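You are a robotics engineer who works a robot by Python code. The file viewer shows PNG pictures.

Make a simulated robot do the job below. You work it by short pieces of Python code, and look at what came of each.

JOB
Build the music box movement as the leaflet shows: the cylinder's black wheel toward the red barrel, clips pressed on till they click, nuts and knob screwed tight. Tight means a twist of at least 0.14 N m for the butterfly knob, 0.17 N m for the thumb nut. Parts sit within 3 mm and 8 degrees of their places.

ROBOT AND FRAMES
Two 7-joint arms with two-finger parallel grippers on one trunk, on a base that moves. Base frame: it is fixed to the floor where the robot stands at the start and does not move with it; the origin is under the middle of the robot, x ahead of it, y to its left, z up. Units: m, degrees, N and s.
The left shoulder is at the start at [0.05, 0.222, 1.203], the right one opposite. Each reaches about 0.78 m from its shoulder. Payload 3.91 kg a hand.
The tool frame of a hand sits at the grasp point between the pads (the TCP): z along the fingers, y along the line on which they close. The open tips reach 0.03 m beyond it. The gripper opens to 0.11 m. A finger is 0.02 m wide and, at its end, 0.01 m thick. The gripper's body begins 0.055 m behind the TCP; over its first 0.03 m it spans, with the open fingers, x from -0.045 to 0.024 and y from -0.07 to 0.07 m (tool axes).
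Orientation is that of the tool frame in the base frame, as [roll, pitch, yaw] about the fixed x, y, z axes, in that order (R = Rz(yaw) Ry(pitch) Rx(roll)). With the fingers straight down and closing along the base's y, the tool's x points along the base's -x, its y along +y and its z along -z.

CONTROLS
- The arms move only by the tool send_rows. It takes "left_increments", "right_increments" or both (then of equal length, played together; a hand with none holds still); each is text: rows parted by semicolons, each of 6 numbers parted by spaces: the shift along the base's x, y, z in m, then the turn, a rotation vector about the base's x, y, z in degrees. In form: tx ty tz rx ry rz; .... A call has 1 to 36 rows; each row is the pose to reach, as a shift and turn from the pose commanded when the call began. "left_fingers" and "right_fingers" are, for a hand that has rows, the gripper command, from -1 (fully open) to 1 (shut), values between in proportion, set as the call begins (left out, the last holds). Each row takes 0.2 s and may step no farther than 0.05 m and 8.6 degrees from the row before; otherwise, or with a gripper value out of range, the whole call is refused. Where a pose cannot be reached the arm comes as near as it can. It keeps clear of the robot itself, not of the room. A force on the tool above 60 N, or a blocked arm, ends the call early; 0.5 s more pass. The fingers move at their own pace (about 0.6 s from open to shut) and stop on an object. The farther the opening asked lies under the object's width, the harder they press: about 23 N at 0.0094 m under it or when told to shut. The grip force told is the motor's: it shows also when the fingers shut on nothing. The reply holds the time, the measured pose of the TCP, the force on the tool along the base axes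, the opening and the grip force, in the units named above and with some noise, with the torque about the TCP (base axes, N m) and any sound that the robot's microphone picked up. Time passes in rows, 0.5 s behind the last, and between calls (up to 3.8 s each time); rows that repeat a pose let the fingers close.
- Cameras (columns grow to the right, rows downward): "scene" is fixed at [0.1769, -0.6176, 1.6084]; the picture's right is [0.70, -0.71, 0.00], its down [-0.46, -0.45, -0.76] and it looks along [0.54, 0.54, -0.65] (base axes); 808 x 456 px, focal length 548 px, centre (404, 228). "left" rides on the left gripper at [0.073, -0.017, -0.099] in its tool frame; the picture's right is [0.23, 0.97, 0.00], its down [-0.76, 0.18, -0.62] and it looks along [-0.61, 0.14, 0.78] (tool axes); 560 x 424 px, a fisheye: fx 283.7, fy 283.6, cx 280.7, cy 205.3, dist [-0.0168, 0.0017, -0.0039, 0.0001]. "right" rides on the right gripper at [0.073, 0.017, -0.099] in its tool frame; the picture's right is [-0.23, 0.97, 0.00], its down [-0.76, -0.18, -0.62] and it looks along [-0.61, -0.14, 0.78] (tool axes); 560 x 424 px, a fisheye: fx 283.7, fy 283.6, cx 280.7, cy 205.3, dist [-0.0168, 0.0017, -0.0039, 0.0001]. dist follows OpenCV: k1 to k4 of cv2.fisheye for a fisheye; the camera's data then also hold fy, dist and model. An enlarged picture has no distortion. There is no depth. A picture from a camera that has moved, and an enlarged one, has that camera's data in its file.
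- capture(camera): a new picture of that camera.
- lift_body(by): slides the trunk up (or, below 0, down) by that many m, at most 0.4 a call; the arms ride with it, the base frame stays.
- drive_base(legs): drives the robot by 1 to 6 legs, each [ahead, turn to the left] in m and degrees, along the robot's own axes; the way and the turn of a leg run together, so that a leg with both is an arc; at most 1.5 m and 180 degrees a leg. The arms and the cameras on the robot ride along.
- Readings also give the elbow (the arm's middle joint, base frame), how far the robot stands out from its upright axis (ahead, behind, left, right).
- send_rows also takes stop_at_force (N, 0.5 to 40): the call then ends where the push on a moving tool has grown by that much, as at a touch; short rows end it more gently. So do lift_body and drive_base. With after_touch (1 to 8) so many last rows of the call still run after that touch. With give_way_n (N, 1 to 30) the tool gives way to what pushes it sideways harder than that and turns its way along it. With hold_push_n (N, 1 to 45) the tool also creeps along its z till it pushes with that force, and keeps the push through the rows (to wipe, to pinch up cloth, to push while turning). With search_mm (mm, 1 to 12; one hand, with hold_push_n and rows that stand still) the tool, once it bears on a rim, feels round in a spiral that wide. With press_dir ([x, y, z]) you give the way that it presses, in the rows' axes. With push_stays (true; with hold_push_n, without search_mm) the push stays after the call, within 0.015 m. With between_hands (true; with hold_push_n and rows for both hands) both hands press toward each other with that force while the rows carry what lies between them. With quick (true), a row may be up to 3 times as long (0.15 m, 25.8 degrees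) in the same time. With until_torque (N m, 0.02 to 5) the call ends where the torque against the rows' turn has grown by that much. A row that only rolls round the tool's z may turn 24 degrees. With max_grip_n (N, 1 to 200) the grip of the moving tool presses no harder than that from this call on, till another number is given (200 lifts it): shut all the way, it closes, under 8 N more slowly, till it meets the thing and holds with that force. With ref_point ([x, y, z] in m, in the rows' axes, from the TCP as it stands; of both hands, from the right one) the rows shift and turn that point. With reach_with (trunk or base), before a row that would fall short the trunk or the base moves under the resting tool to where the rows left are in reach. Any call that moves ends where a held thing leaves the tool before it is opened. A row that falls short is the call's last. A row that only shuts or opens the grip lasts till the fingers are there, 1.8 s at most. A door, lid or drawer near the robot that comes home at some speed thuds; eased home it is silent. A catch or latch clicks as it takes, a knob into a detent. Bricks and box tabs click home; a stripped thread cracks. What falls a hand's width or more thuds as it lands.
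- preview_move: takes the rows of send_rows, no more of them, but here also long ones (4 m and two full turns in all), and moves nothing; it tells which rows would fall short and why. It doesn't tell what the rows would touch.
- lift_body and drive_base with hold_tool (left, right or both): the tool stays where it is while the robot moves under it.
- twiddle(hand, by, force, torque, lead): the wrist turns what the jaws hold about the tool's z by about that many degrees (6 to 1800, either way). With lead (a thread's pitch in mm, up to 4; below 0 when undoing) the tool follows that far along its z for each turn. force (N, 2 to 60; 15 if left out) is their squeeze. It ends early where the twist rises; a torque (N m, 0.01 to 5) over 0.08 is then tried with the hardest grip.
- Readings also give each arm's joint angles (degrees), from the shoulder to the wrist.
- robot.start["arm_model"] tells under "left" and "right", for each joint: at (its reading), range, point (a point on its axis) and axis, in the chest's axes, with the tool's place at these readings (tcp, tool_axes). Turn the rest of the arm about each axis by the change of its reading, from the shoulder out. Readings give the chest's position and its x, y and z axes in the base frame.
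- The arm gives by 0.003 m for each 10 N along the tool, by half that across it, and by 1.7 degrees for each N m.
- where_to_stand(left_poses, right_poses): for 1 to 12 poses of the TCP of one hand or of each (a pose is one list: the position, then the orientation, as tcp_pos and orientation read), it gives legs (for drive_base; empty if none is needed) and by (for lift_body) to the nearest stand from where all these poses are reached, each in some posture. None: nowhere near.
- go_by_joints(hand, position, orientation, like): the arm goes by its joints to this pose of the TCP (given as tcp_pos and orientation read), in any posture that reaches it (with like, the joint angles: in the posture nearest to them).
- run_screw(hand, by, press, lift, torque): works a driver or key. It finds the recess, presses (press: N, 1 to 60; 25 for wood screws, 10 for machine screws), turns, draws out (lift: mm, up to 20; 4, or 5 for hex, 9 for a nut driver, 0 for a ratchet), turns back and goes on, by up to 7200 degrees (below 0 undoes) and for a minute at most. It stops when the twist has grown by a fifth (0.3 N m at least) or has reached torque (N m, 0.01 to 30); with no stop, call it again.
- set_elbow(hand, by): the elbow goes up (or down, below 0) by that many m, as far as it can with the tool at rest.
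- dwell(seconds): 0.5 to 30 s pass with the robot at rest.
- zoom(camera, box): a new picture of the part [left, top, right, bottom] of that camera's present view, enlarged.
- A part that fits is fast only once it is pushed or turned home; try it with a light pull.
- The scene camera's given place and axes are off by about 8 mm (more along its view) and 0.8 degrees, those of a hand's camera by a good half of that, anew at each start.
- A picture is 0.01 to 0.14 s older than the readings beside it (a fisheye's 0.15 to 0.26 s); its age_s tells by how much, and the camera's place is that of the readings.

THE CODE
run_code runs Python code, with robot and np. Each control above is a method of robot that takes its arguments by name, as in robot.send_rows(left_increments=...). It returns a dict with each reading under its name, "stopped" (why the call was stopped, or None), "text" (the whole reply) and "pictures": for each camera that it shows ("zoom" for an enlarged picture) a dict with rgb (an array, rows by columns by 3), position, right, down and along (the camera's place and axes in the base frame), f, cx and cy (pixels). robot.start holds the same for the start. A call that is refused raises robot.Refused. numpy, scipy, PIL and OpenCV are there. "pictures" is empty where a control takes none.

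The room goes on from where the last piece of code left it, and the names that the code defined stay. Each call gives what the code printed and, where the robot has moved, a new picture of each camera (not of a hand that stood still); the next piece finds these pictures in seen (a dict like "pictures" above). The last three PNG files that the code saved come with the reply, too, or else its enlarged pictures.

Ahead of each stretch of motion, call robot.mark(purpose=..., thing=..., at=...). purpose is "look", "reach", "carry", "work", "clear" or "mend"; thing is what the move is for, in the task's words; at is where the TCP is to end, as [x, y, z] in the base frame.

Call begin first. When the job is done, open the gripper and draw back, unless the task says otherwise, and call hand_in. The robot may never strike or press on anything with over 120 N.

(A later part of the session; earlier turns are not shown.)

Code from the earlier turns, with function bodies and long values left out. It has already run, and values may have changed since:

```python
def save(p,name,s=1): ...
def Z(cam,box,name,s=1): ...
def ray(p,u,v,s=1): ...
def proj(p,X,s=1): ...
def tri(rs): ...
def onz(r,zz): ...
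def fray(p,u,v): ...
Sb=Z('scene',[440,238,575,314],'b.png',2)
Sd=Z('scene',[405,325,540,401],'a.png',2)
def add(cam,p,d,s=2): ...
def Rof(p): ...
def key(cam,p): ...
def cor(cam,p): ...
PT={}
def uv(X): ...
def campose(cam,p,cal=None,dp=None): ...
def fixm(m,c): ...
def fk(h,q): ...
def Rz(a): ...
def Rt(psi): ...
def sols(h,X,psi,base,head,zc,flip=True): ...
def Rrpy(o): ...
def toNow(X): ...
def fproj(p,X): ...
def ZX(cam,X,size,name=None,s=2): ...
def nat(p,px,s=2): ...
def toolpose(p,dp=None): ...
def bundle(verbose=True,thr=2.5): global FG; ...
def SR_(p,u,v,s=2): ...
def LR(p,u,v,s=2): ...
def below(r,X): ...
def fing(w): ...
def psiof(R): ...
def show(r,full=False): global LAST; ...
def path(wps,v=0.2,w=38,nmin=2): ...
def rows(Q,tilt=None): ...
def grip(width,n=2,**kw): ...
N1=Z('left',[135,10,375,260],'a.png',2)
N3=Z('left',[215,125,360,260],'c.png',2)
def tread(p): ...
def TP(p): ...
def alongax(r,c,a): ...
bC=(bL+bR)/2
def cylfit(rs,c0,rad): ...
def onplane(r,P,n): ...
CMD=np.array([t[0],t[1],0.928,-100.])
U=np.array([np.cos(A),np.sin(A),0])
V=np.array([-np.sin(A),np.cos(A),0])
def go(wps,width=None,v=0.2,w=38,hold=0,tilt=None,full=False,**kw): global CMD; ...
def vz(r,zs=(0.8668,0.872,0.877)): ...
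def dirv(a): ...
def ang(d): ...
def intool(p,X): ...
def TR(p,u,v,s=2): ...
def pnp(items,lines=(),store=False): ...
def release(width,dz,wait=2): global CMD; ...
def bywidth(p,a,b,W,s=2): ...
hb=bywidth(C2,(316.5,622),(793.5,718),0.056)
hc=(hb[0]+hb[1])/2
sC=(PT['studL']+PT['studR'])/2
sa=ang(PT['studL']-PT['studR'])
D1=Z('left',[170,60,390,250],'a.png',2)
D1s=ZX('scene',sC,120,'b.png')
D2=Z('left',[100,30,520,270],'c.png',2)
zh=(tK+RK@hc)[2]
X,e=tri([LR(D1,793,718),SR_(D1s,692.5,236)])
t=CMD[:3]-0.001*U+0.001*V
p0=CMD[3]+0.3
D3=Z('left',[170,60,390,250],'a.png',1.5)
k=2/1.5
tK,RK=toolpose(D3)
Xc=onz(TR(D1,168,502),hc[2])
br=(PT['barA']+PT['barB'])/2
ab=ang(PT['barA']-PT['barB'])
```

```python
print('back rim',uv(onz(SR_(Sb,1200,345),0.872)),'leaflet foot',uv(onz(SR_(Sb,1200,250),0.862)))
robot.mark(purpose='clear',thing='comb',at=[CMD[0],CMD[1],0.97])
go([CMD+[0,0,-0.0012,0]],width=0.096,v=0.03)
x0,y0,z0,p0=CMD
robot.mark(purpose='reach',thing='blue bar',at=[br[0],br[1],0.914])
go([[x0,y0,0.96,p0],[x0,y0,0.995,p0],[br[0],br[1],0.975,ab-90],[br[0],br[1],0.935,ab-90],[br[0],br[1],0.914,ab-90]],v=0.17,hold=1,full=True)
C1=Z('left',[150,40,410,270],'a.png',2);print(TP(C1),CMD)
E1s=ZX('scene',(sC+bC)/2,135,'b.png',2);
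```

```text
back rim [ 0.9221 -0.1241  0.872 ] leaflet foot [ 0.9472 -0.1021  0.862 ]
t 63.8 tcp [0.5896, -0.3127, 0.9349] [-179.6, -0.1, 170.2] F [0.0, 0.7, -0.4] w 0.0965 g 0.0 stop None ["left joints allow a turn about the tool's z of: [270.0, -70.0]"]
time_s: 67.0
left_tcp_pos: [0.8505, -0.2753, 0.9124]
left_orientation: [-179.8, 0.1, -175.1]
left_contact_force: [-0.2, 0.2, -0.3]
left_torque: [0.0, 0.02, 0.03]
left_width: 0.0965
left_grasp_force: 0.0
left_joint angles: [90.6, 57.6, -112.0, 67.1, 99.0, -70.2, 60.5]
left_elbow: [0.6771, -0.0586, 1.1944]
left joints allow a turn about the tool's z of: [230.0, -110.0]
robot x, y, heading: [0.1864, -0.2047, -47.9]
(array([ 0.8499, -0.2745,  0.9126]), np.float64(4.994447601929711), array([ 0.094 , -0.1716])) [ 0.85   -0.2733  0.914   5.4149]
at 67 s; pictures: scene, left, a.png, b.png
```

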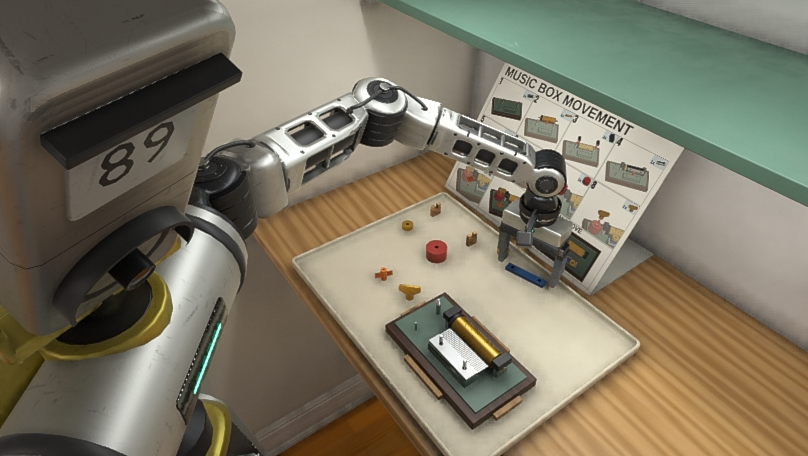

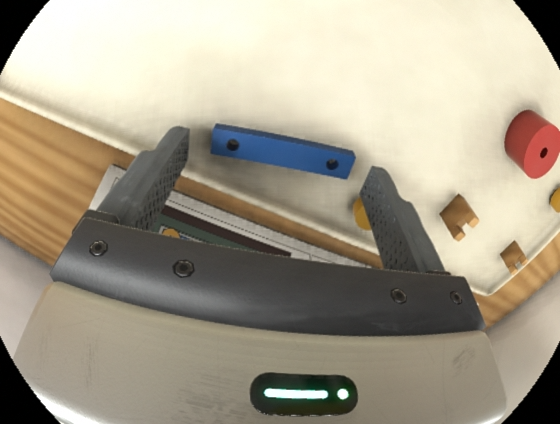

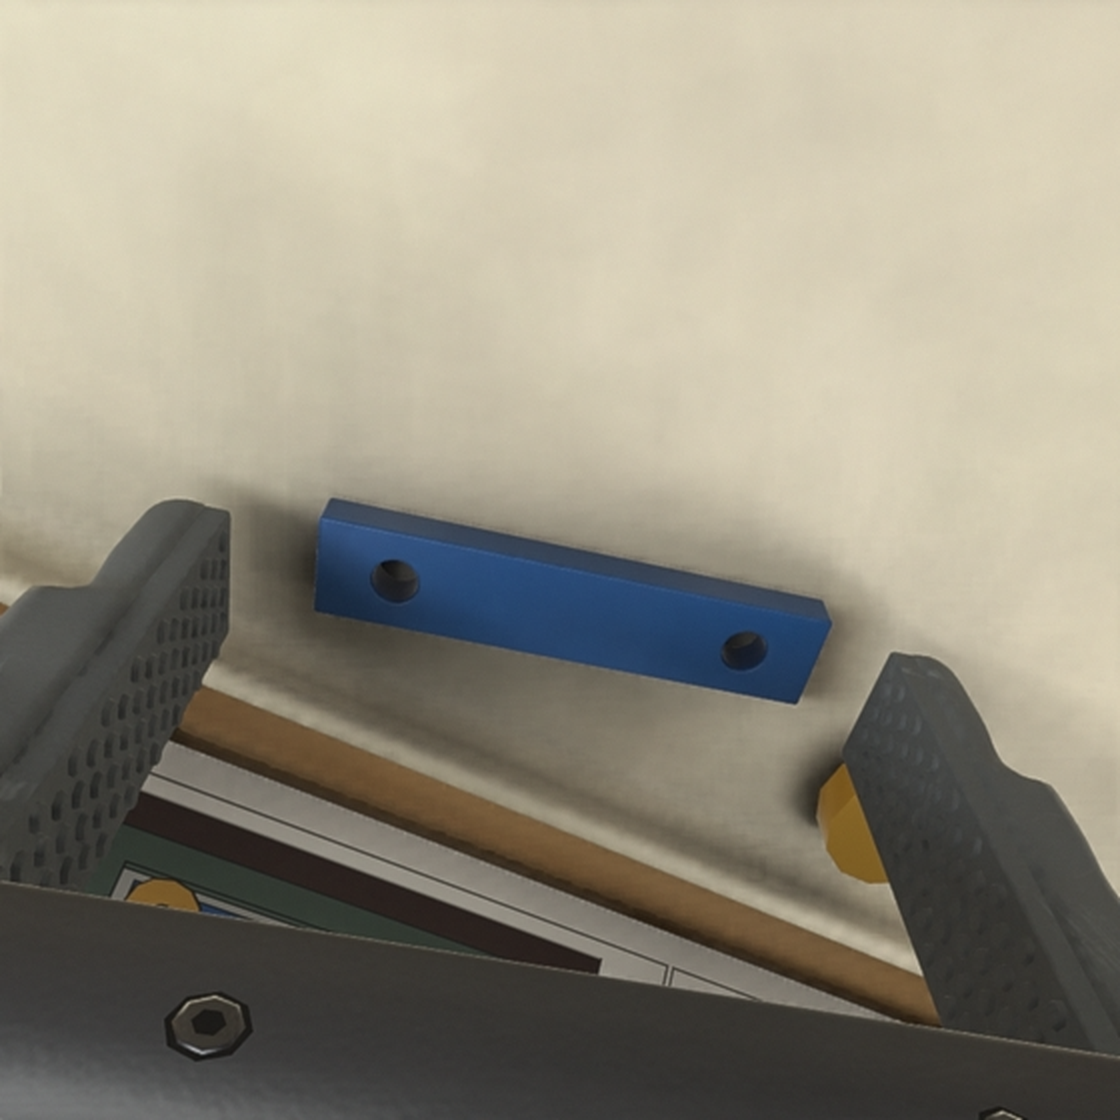

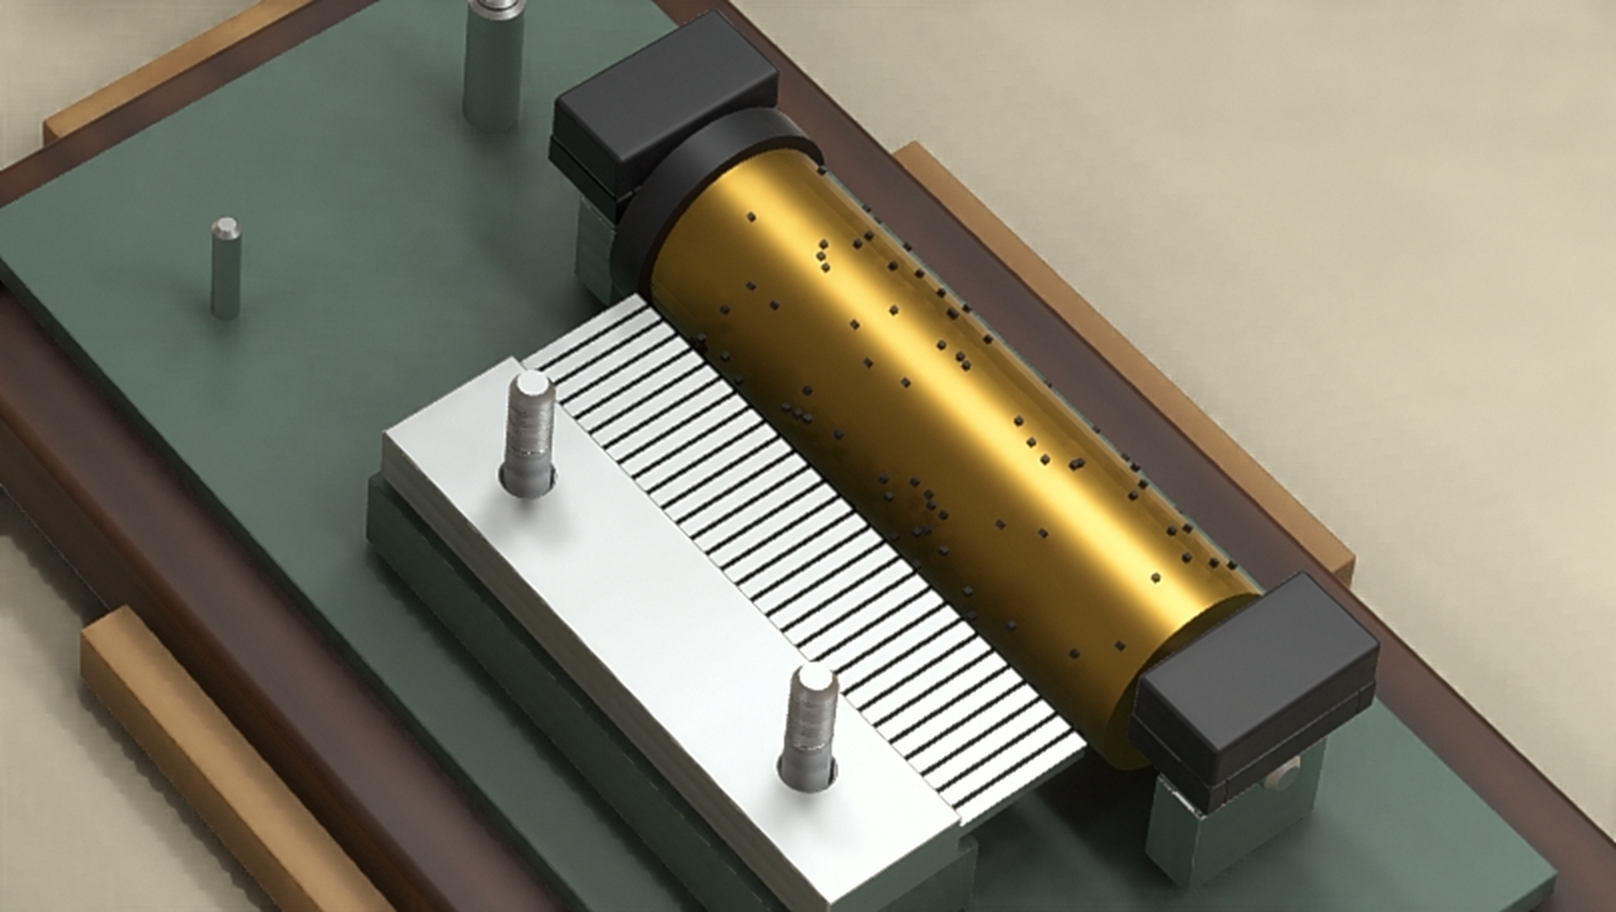

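```python
print('comb top',below(SR_(E1s,808,771),PT['studR']),'studs now',proj(cor('scene',E1s),PT['studR'],2),proj(cor('scene',E1s),PT['studL'],2))
b=bywidth(C1,(395,581),(744.5,651),0.056);print(b)
m=(b[0]+b[1])/2;e=Rt(CMD[3])@[m[0],m[1],0]
tg=[CMD[0]+0.5*e[0],CMD[1]+0.5*e[1],0.8988,CMD[3]+0.2]
robot.mark(purpose='reach',thing='blue bar',at=tg[:3])
r=go([tg],width=0.089,v=0.025,stop_at_force=5)
if not r['stopped']: grip(0.0,2)
C2=Z('left',[170,60,390,250],'a.png',2);print(TP(C2),CMD)
```

```text
comb top [ 0.5858 -0.3417  0.9103] studs now [813.7205 676.6753] [531.1953 383.1842]
(array([-0.    , -0.026 ,  0.0384]), array([0.0004, 0.03  , 0.0384]))
t 68.4 tcp [0.8503, -0.2733, 0.8985] [-179.8, 0.1, -175.1] F [0.0, -0.6, -0.2] w 0.0889 g 0.0 stop None ["left joints allow a turn about the tool's z of: [230.0, -110.0]"]
t 69.2 tcp [0.8502, -0.2734, 0.8983] [-179.7, 0.1, -174.6] F [-0.5, 1.1, -0.3] w 0.0789 g 23.3 stop None ["left joints allow a turn about the tool's z of: [230.0, -110.0]"]
(array([ 0.8489, -0.273 ,  0.8987]), np.float64(5.3173898114781615), array([ 0.2231, -0.2009])) [ 0.8498 -0.2723  0.8988  5.6149]
at 69 s; pictures: scene, left, a.png
```

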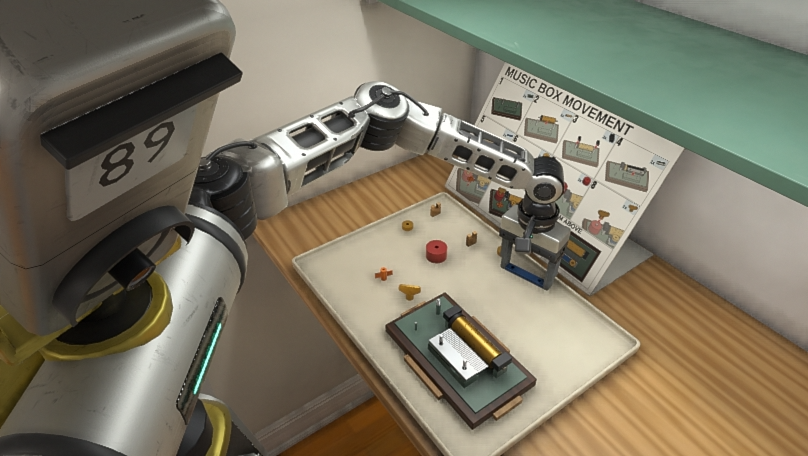

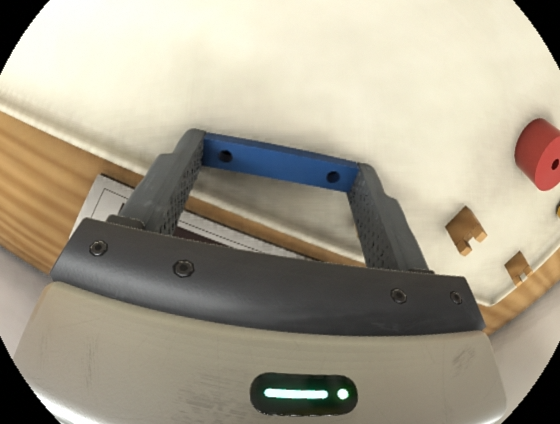

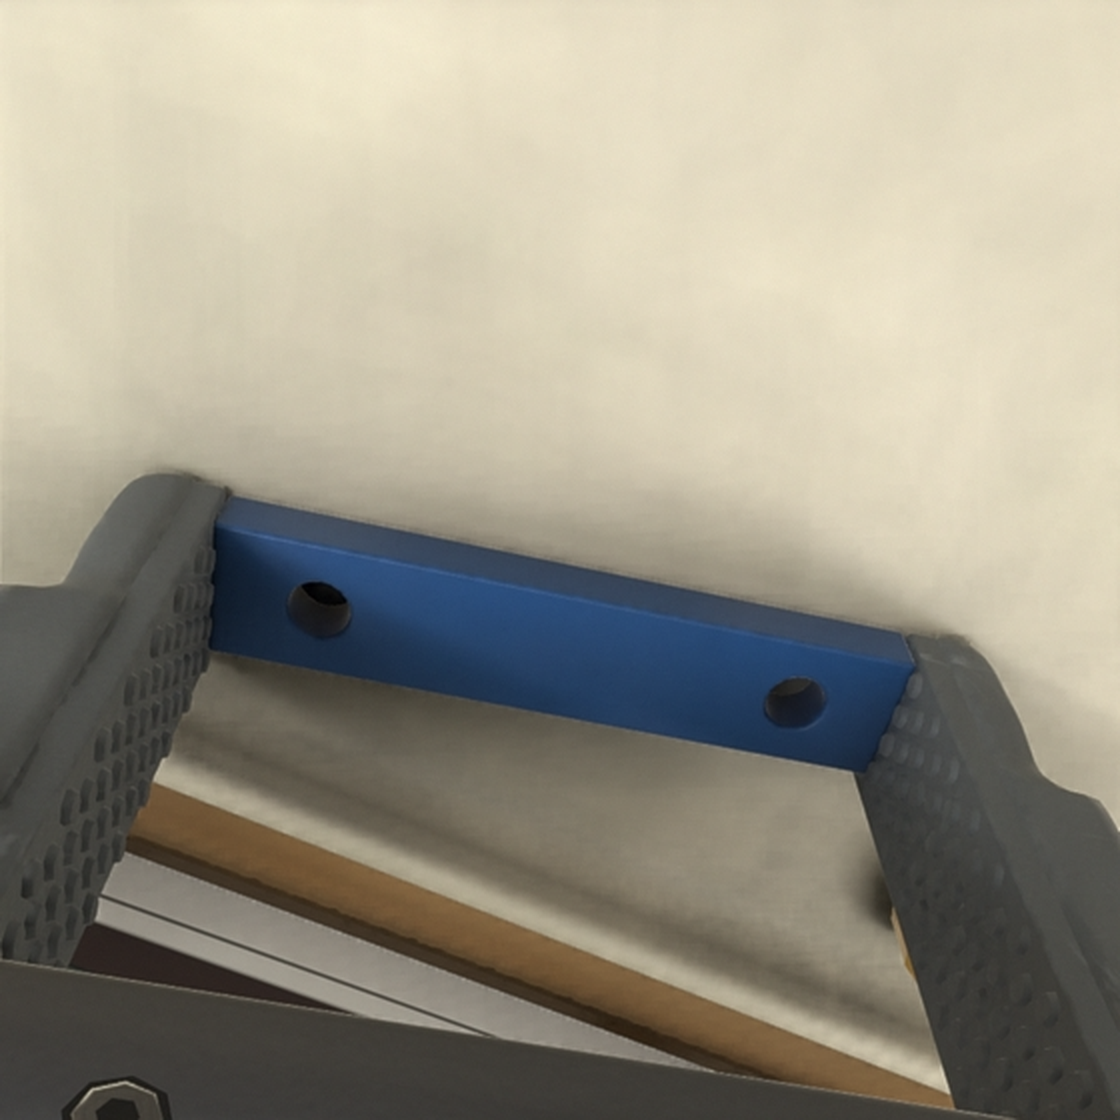

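```python
hb=bywidth(C2,(320,609.5),(795.5,703),0.056);print(hb)
hc=(hb[0]+hb[1])/2
psi=sa-ang(Rt(0)@(hb[1]-hb[0]));print(psi)
BIAS=np.array([-0.0005,0.0005,0])
t=sC-Rt(psi)@np.array([hc[0],hc[1],0])+BIAS;zt=sC[2]+hc[2]+0.0073+0.005
robot.mark(purpose='carry',thing='blue bar',at=[t[0],t[1],zt])
x0,y0,_,p0=CMD
go([[x0,y0,0.92,p0],[x0-0.02,y0,0.975,p0],[t[0],t[1],1.0,psi],[t[0],t[1],0.98,psi],[t[0],t[1],zt,psi]],v=0.15,hold=2)
D1=Z('left',[170,60,390,250],'a.png',2);print(TP(D1),CMD)
D1s=ZX('scene',sC,120,'b.png');
D2=Z('left',[150,50,460,200],'c.png',2)
```

```text
(array([ 0.0002, -0.0277,  0.0245]), array([0.0005, 0.0283, 0.0245]))
-10.181579715546874
t 72.4 tcp [0.5911, -0.3121, 0.9655] [-179.6, 0.3, 169.3] F [-0.1, 0.4, -0.1] w 0.0789 g 22.8 stop None ["left joints allow a turn about the tool's z of: [270.0, -70.0]"]
(array([ 0.5902, -0.3136,  0.9665]), np.float64(-10.664331118348821), array([ 0.2868, -0.3691])) [  0.5901  -0.3136   0.9664 -10.1816]
at 72 s; pictures: scene, left, a.png, b.png, c.png
```

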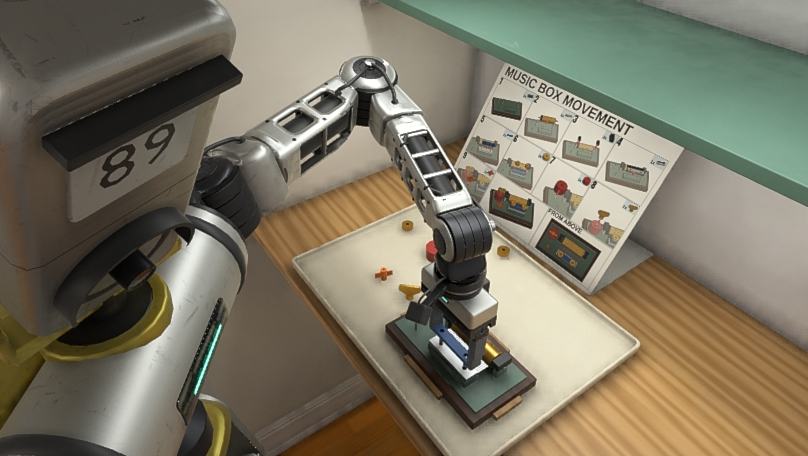

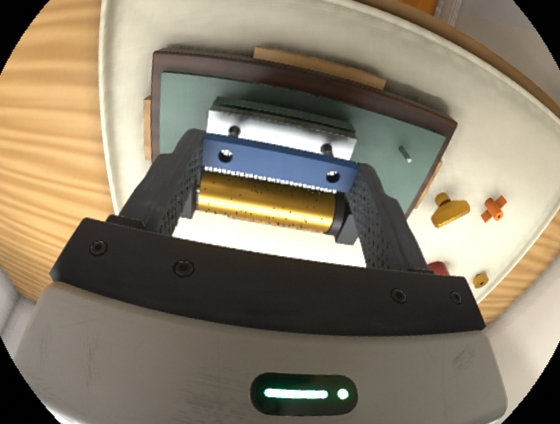

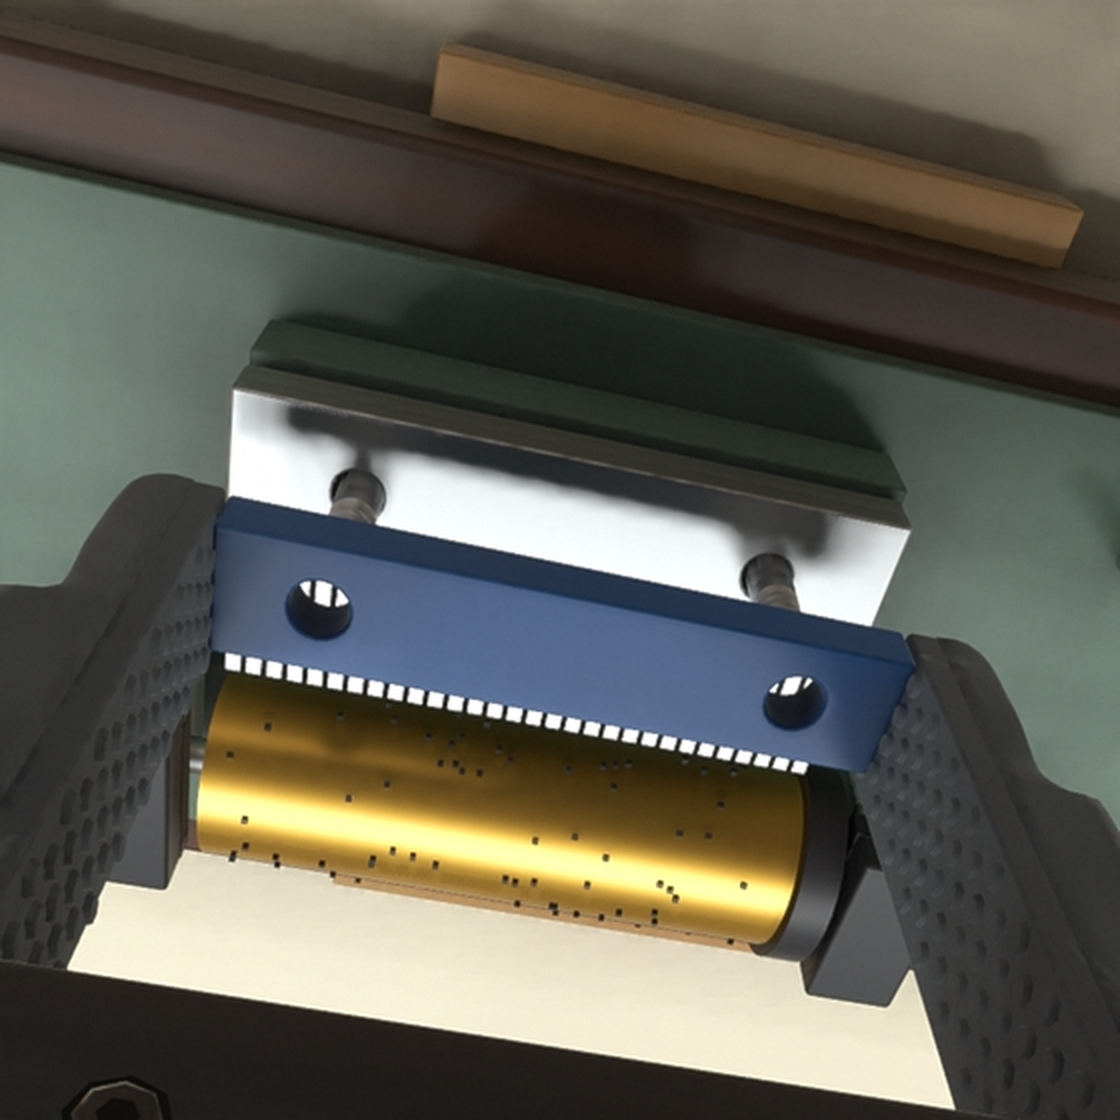

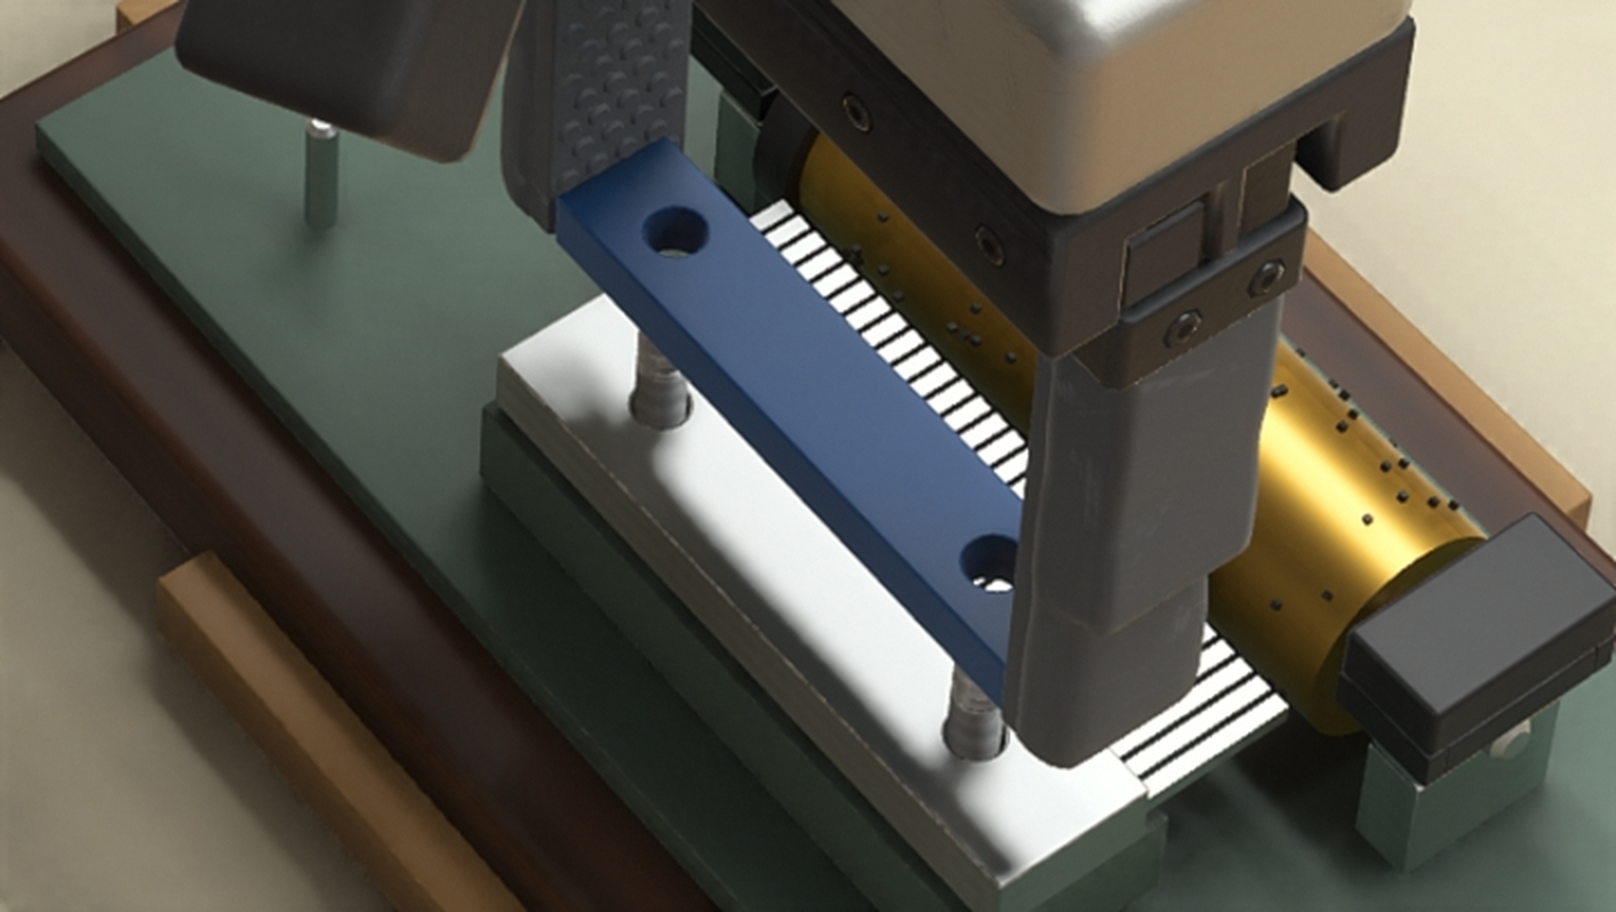

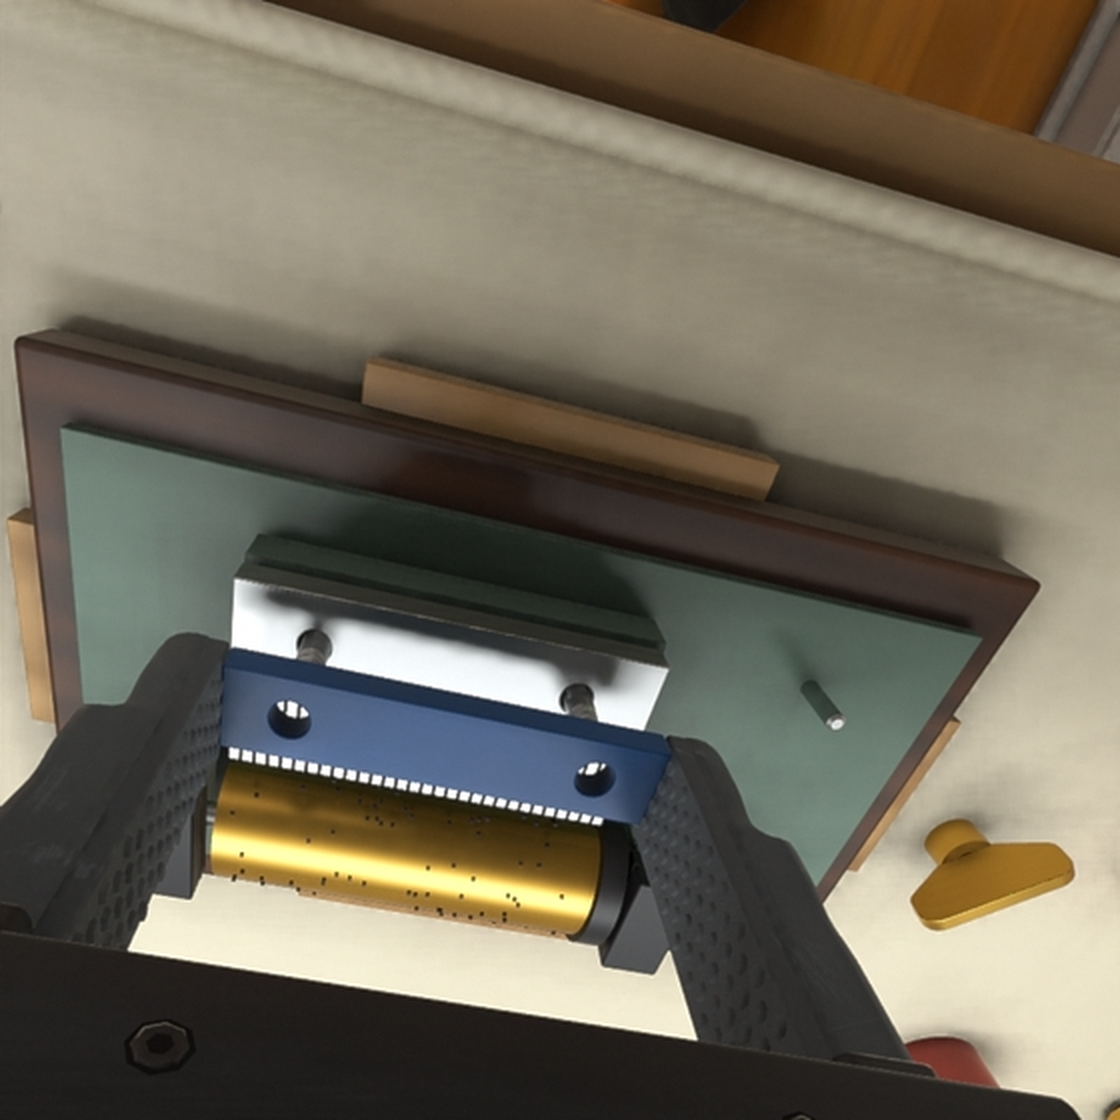

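```python
pnp([(D1,'benchFR',(251,348)),(D1,'benchFL',(907,491)),(D2,'plateFR',(61,430)),(D2,'plateFL',(983,638)),(D2,'pin',(837,723))],[],True)
tK,RK=toolpose(D1)
e1,e2=tK+RK@hb[0]-PT['studR'],tK+RK@hb[1]-PT['studL'];print('holes top - stud',uv(e1),uv(e2))
zh=(tK+RK@hc)[2]
e3,e4=onz(SR_(D1s,994,563),zh)-PT['studR'],onz(SR_(D1s,676,232),zh)-PT['studL'];print('scene',uv(e3),uv(e4))
e=(e1+e2+e3+e4)/4;e[2]=0
if np.linalg.norm(e)<0.0015:
    t=CMD[:3]-0.7*e;p0=CMD[3]+0.4
    robot.mark(purpose='carry',thing='blue bar',at=[t[0],t[1],0.9425])
    r=go([[t[0],t[1],t[2]-0.001,p0],[t[0],t[1],t[2]-0.004,p0],[t[0],t[1],0.9422,p0]],v=0.018,hold=0,stop_at_force=5)
    D3=Z('left',[170,60,390,250],'a.png',1.5);print(TP(D3),CMD)
    ZX('scene',sC,120,'b.png',1.5);
```

```text
pnp res mm [ 0.09  0.3  -0.11 -0.19 -0.03 -0.26 -0.03 -0.04  0.01  0.2 ] dp [ 0.62 -0.15 -0.39 -1.13  0.41 -3.31]
tool (array([ 0.5908, -0.3142,  0.966 ]), np.float64(-10.854185690454747), array([ 0.2619, -0.4347])) -CMD [ 0.7 -0.6 -0.4]
holes top - stud [ 0.     -0.0002  0.0121] [ 0.0007 -0.0002  0.0117]
scene [ 0.0004 -0.0002  0.0119] [ 0.0008 -0.0003  0.0119]
t 74.4 tcp [0.5905, -0.3131, 0.9438] [-179.8, 0.4, 169.8] F [0.5, 0.2, 4.5] w 0.0789 g 22.8 stop None ["left joints allow a turn about the tool's z of: [270.0, -70.0]"]
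(array([ 0.5901, -0.3141,  0.9438]), np.float64(-10.238559264160811), array([ 0.2556, -0.2438])) [ 0.5898 -0.3133  0.9422 -9.7816]
at 74 s; pictures: scene, left, a.png, b.png
```

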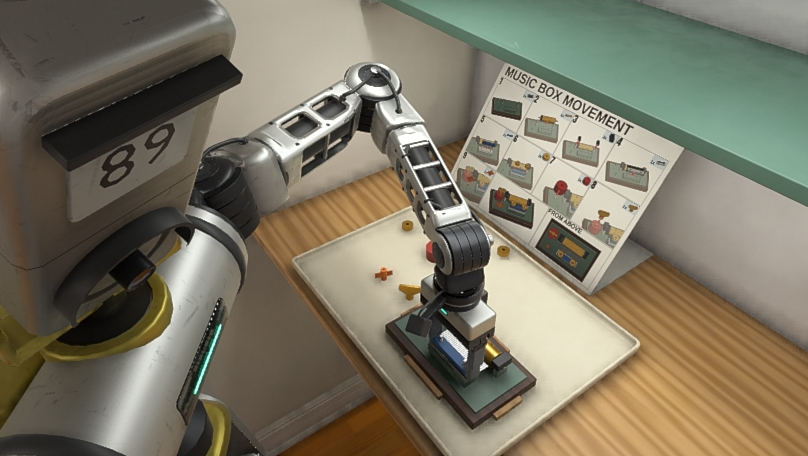

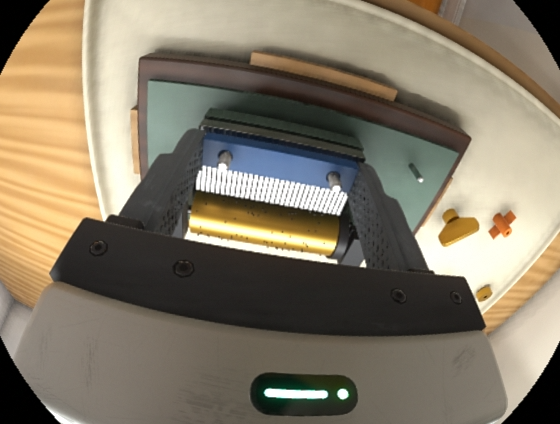

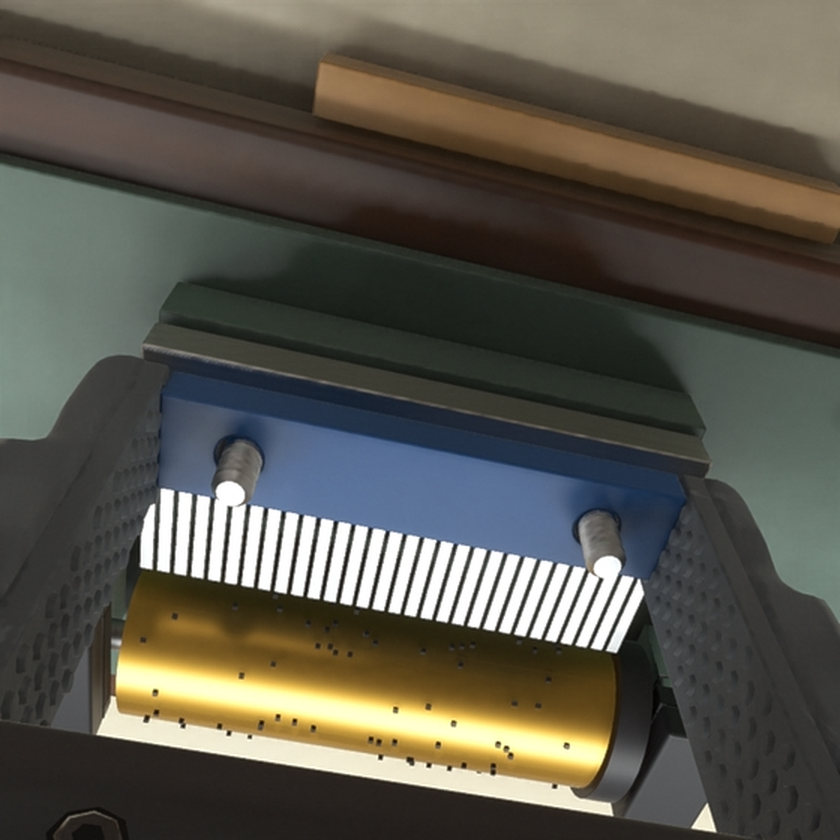

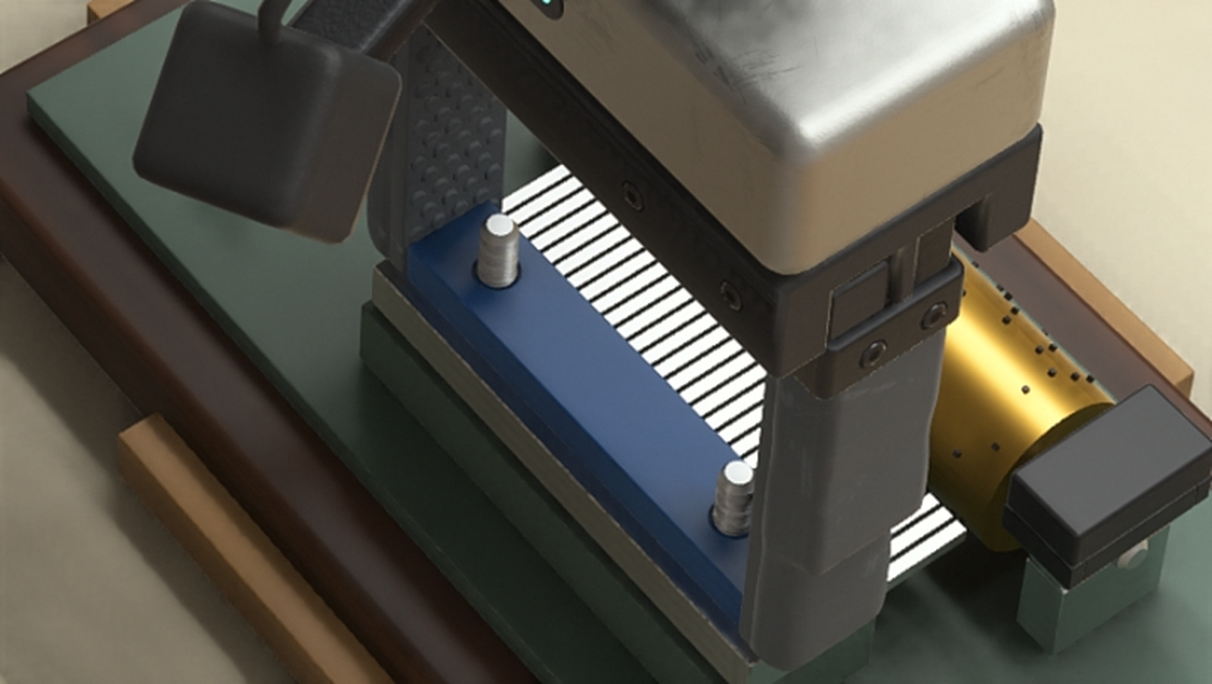

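```python
def flats(p,pxs,zz):
    P=np.array([onz(LR(p,*px),zz) for px in pxs]);c=P.mean(0);d=(P-c)[:,0]+1j*(P-c)[:,1]
    return c,np.abs(d).mean(),(np.degrees(np.angle(np.sum((d/abs(d))**12)))/12+15)%30
f2=flats(N3,[(535,892),(582,900),(618,924),(634,957),(620,993),(586,1018),(539,1028),(490,1020),(453,995),(440,961),(454,926),(489,901)],0.8795)
f1=flats(N1,[(289,73),(329,92),(366,134),(385,189),(381,239),(355,271),(315,277),(271,256),(236,213),(219,161),(223,112),(250,80)],0.8795)
print(f1,f2)
ZX('left',PT['studL']-[0,0,0.005],70,'c.png',1.5)
n2=PT['nut2'];pn=f2[2] if f2[2]<22 else f2[2]-30
robot.mark(purpose='clear',thing='blue bar',at=[CMD[0],CMD[1],0.965])
x0,y0,z0,p0=CMD
Q=np.array([[x0,y0,zz,p0] for zz in (0.944,0.9445,0.948,0.957,0.966)])
show(robot.send_rows(left_increments=rows(Q,[0.18,0]),left_fingers=fing(0.087)));CMD=Q[-1].copy()
robot.mark(purpose='reach',thing='thumb nut',at=[n2[0],n2[1],0.915])
go([[x0+0.02,y0+0.01,0.985,p0],[n2[0],n2[1],0.975,pn],[n2[0],n2[1],0.935,pn],[n2[0],n2[1],0.915,pn]],width=0.034,v=0.17,hold=1)
C1=Z('left',[205,80,365,240],'a.png',2);print(TP(C1),CMD)
E1s=ZX('scene',sC,100,'b.png',2);
```

```text
(array([ 0.7949, -0.0178,  0.8795]), np.float64(0.012479148309986138), np.float64(11.636106714324798)) (array([ 0.87  , -0.2063,  0.8795]), np.float64(0.01246549978142817), np.float64(19.83703176841515))
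t 75.9 tcp [0.5894, -0.3145, 0.9653] [-179.8, 0.3, 169.7] F [-0.2, -0.3, 0.7] w 0.0868 g 0.0 stop None ["left joints allow a turn about the tool's z of: [270.0, -70.0]"]
t 78.8 tcp [0.8697, -0.2071, 0.9129] [-179.8, 0.2, -160.6] F [0.4, -0.1, -0.4] w 0.0341 g 0.1 stop None ["left joints allow a turn about the tool's z of: [240.0, -100.0]"]
(array([ 0.8685, -0.2085,  0.9137]), np.float64(19.41050425914312), array([ 0.2081, -0.164 ])) [ 0.8699 -0.2065  0.915  19.837 ]
at 79 s; pictures: scene, left, c.png, a.png, b.png
```

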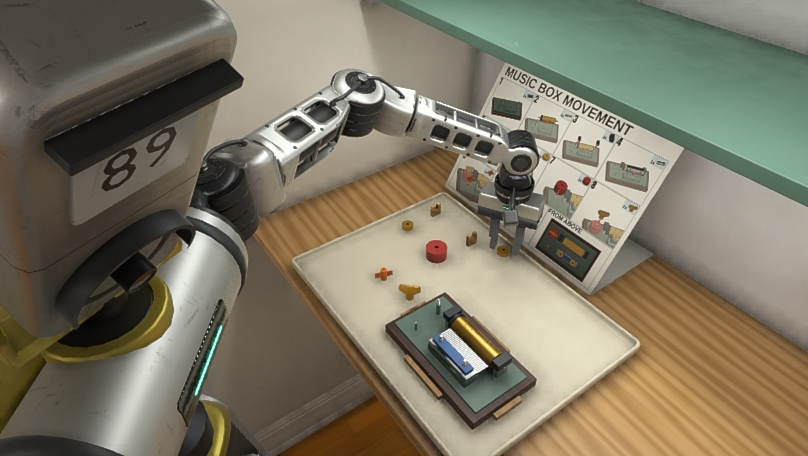

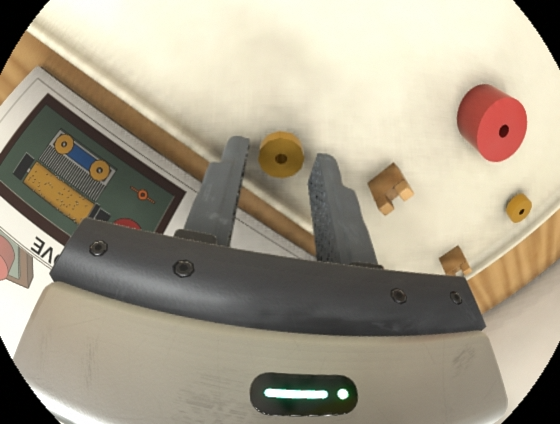

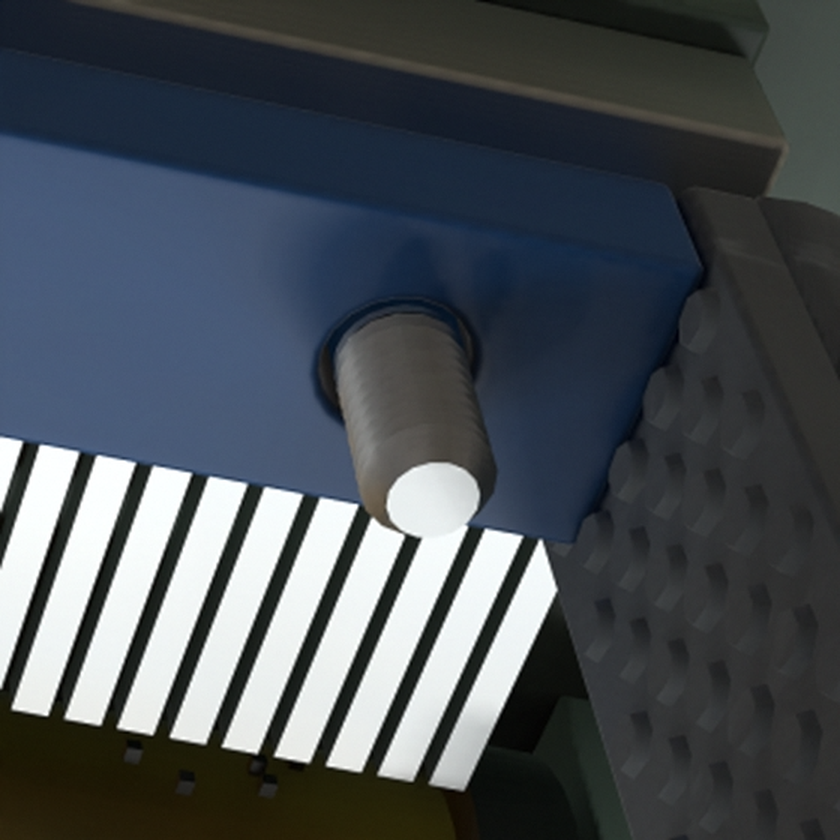

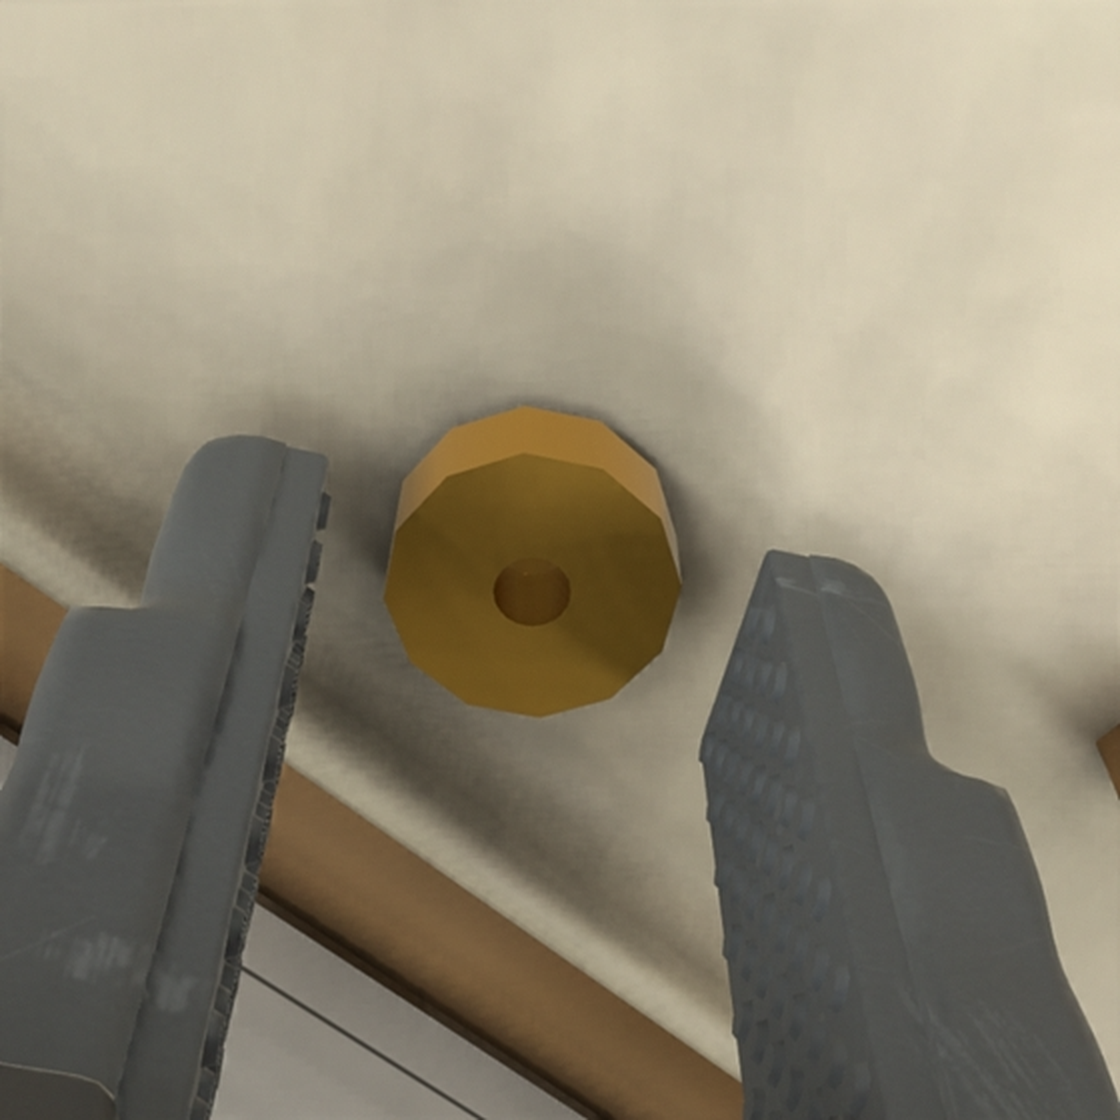

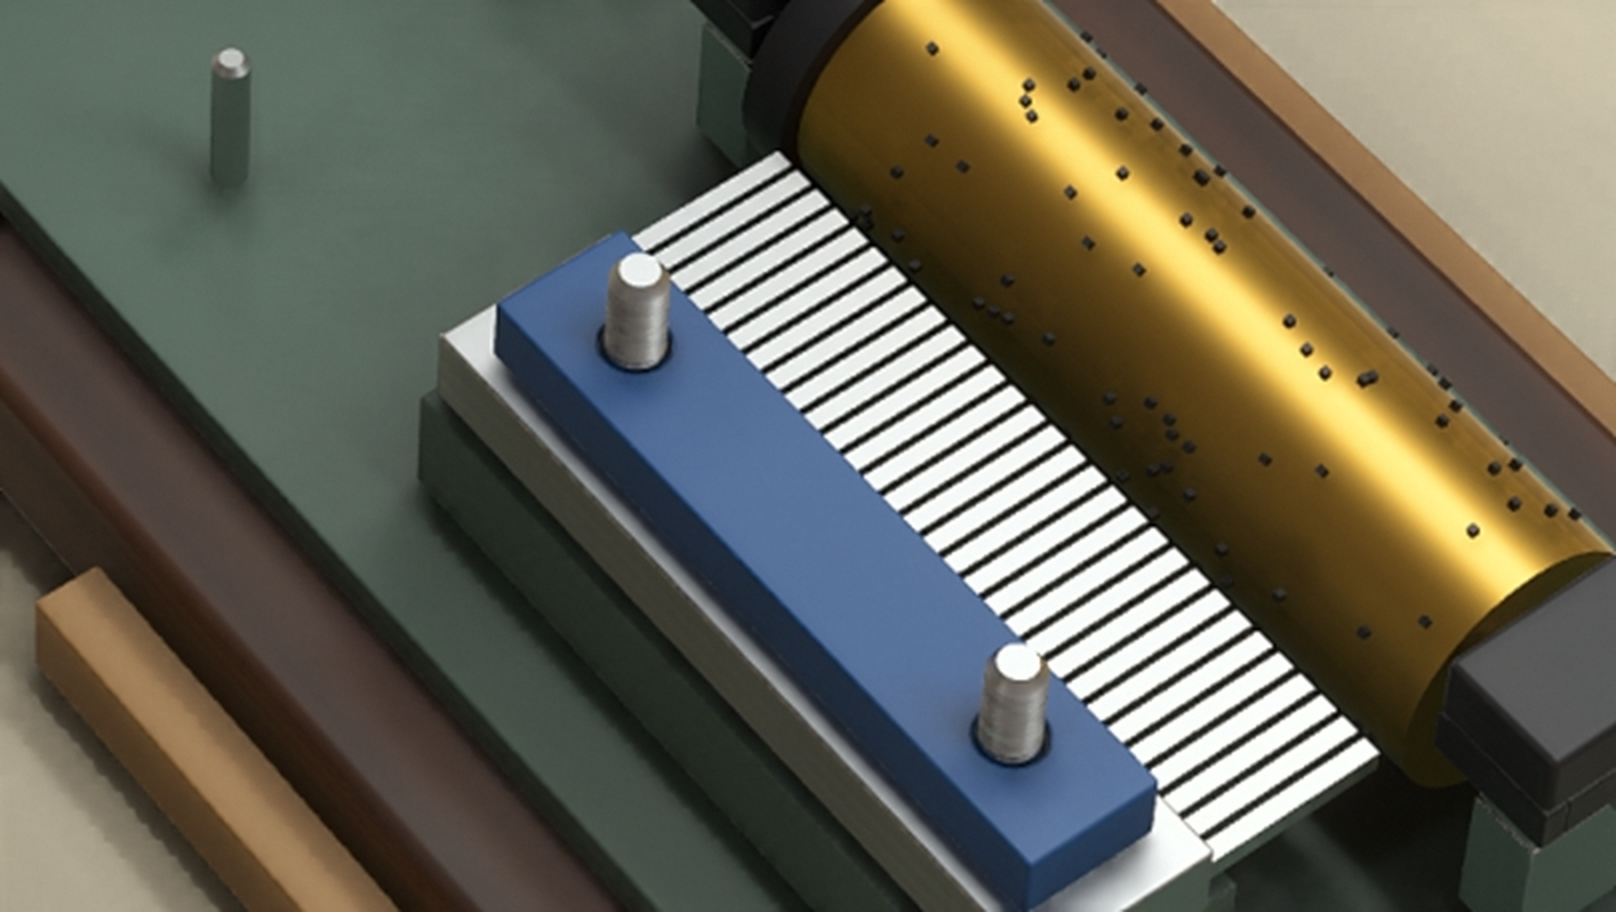

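```python
def nutfit(p,pxs,R=0.01247,s=2):
    P=np.array([onz(TR(p,*px,s),0.03) for px in pxs]);c=P.mean(0);r=np.linalg.norm(P-c,axis=1).mean();o=TR(p,0,0)[0]
    d=(P-c)[:,0]+1j*(P-c)[:,1]
    return o+(c-o)*R/r,(np.degrees(np.angle(np.sum((d/abs(d))**12)))/12+30)%30-15
m,a=nutfit(C1,[(527,453),(603,467),(662,518),(682,586),(663,651),(610,699),(540,718),(467,706),(409,664),(385,600),(397,530),(448,475)]);print(m,a)
print('bar top',below(SR_(E1s,1011,738),PT['studR']))
e=Rt(CMD[3])@[m[0],m[1],0]
tg=[CMD[0]+0.6*e[0],CMD[1]+0.6*e[1],0.9013,CMD[3]+0.3]
robot.mark(purpose='reach',thing='thumb nut',at=tg[:3])
r=go([tg],v=0.025,stop_at_force=5)
C2=Z('left',[205,80,365,240],'a.png',2);print(TP(C2),CMD)
```

```text
[-0.0004  0.0009  0.0338] -0.8815162110160415
bar top [ 0.5857 -0.3415  0.9181]
t 80.1 tcp [0.8722, -0.2072, 0.9004] [-179.8, 0.2, -160.6] F [0.4, -0.6, -0.1] w 0.0341 g 0.0 stop None ["left joints allow a turn about the tool's z of: [240.0, -100.0]"]
(array([ 0.8715, -0.2077,  0.9017]), np.float64(19.49891289709106), array([ 0.2003, -0.1078])) [ 0.87   -0.2059  0.9013 20.137 ]
at 80 s; pictures: scene, left, a.png
```

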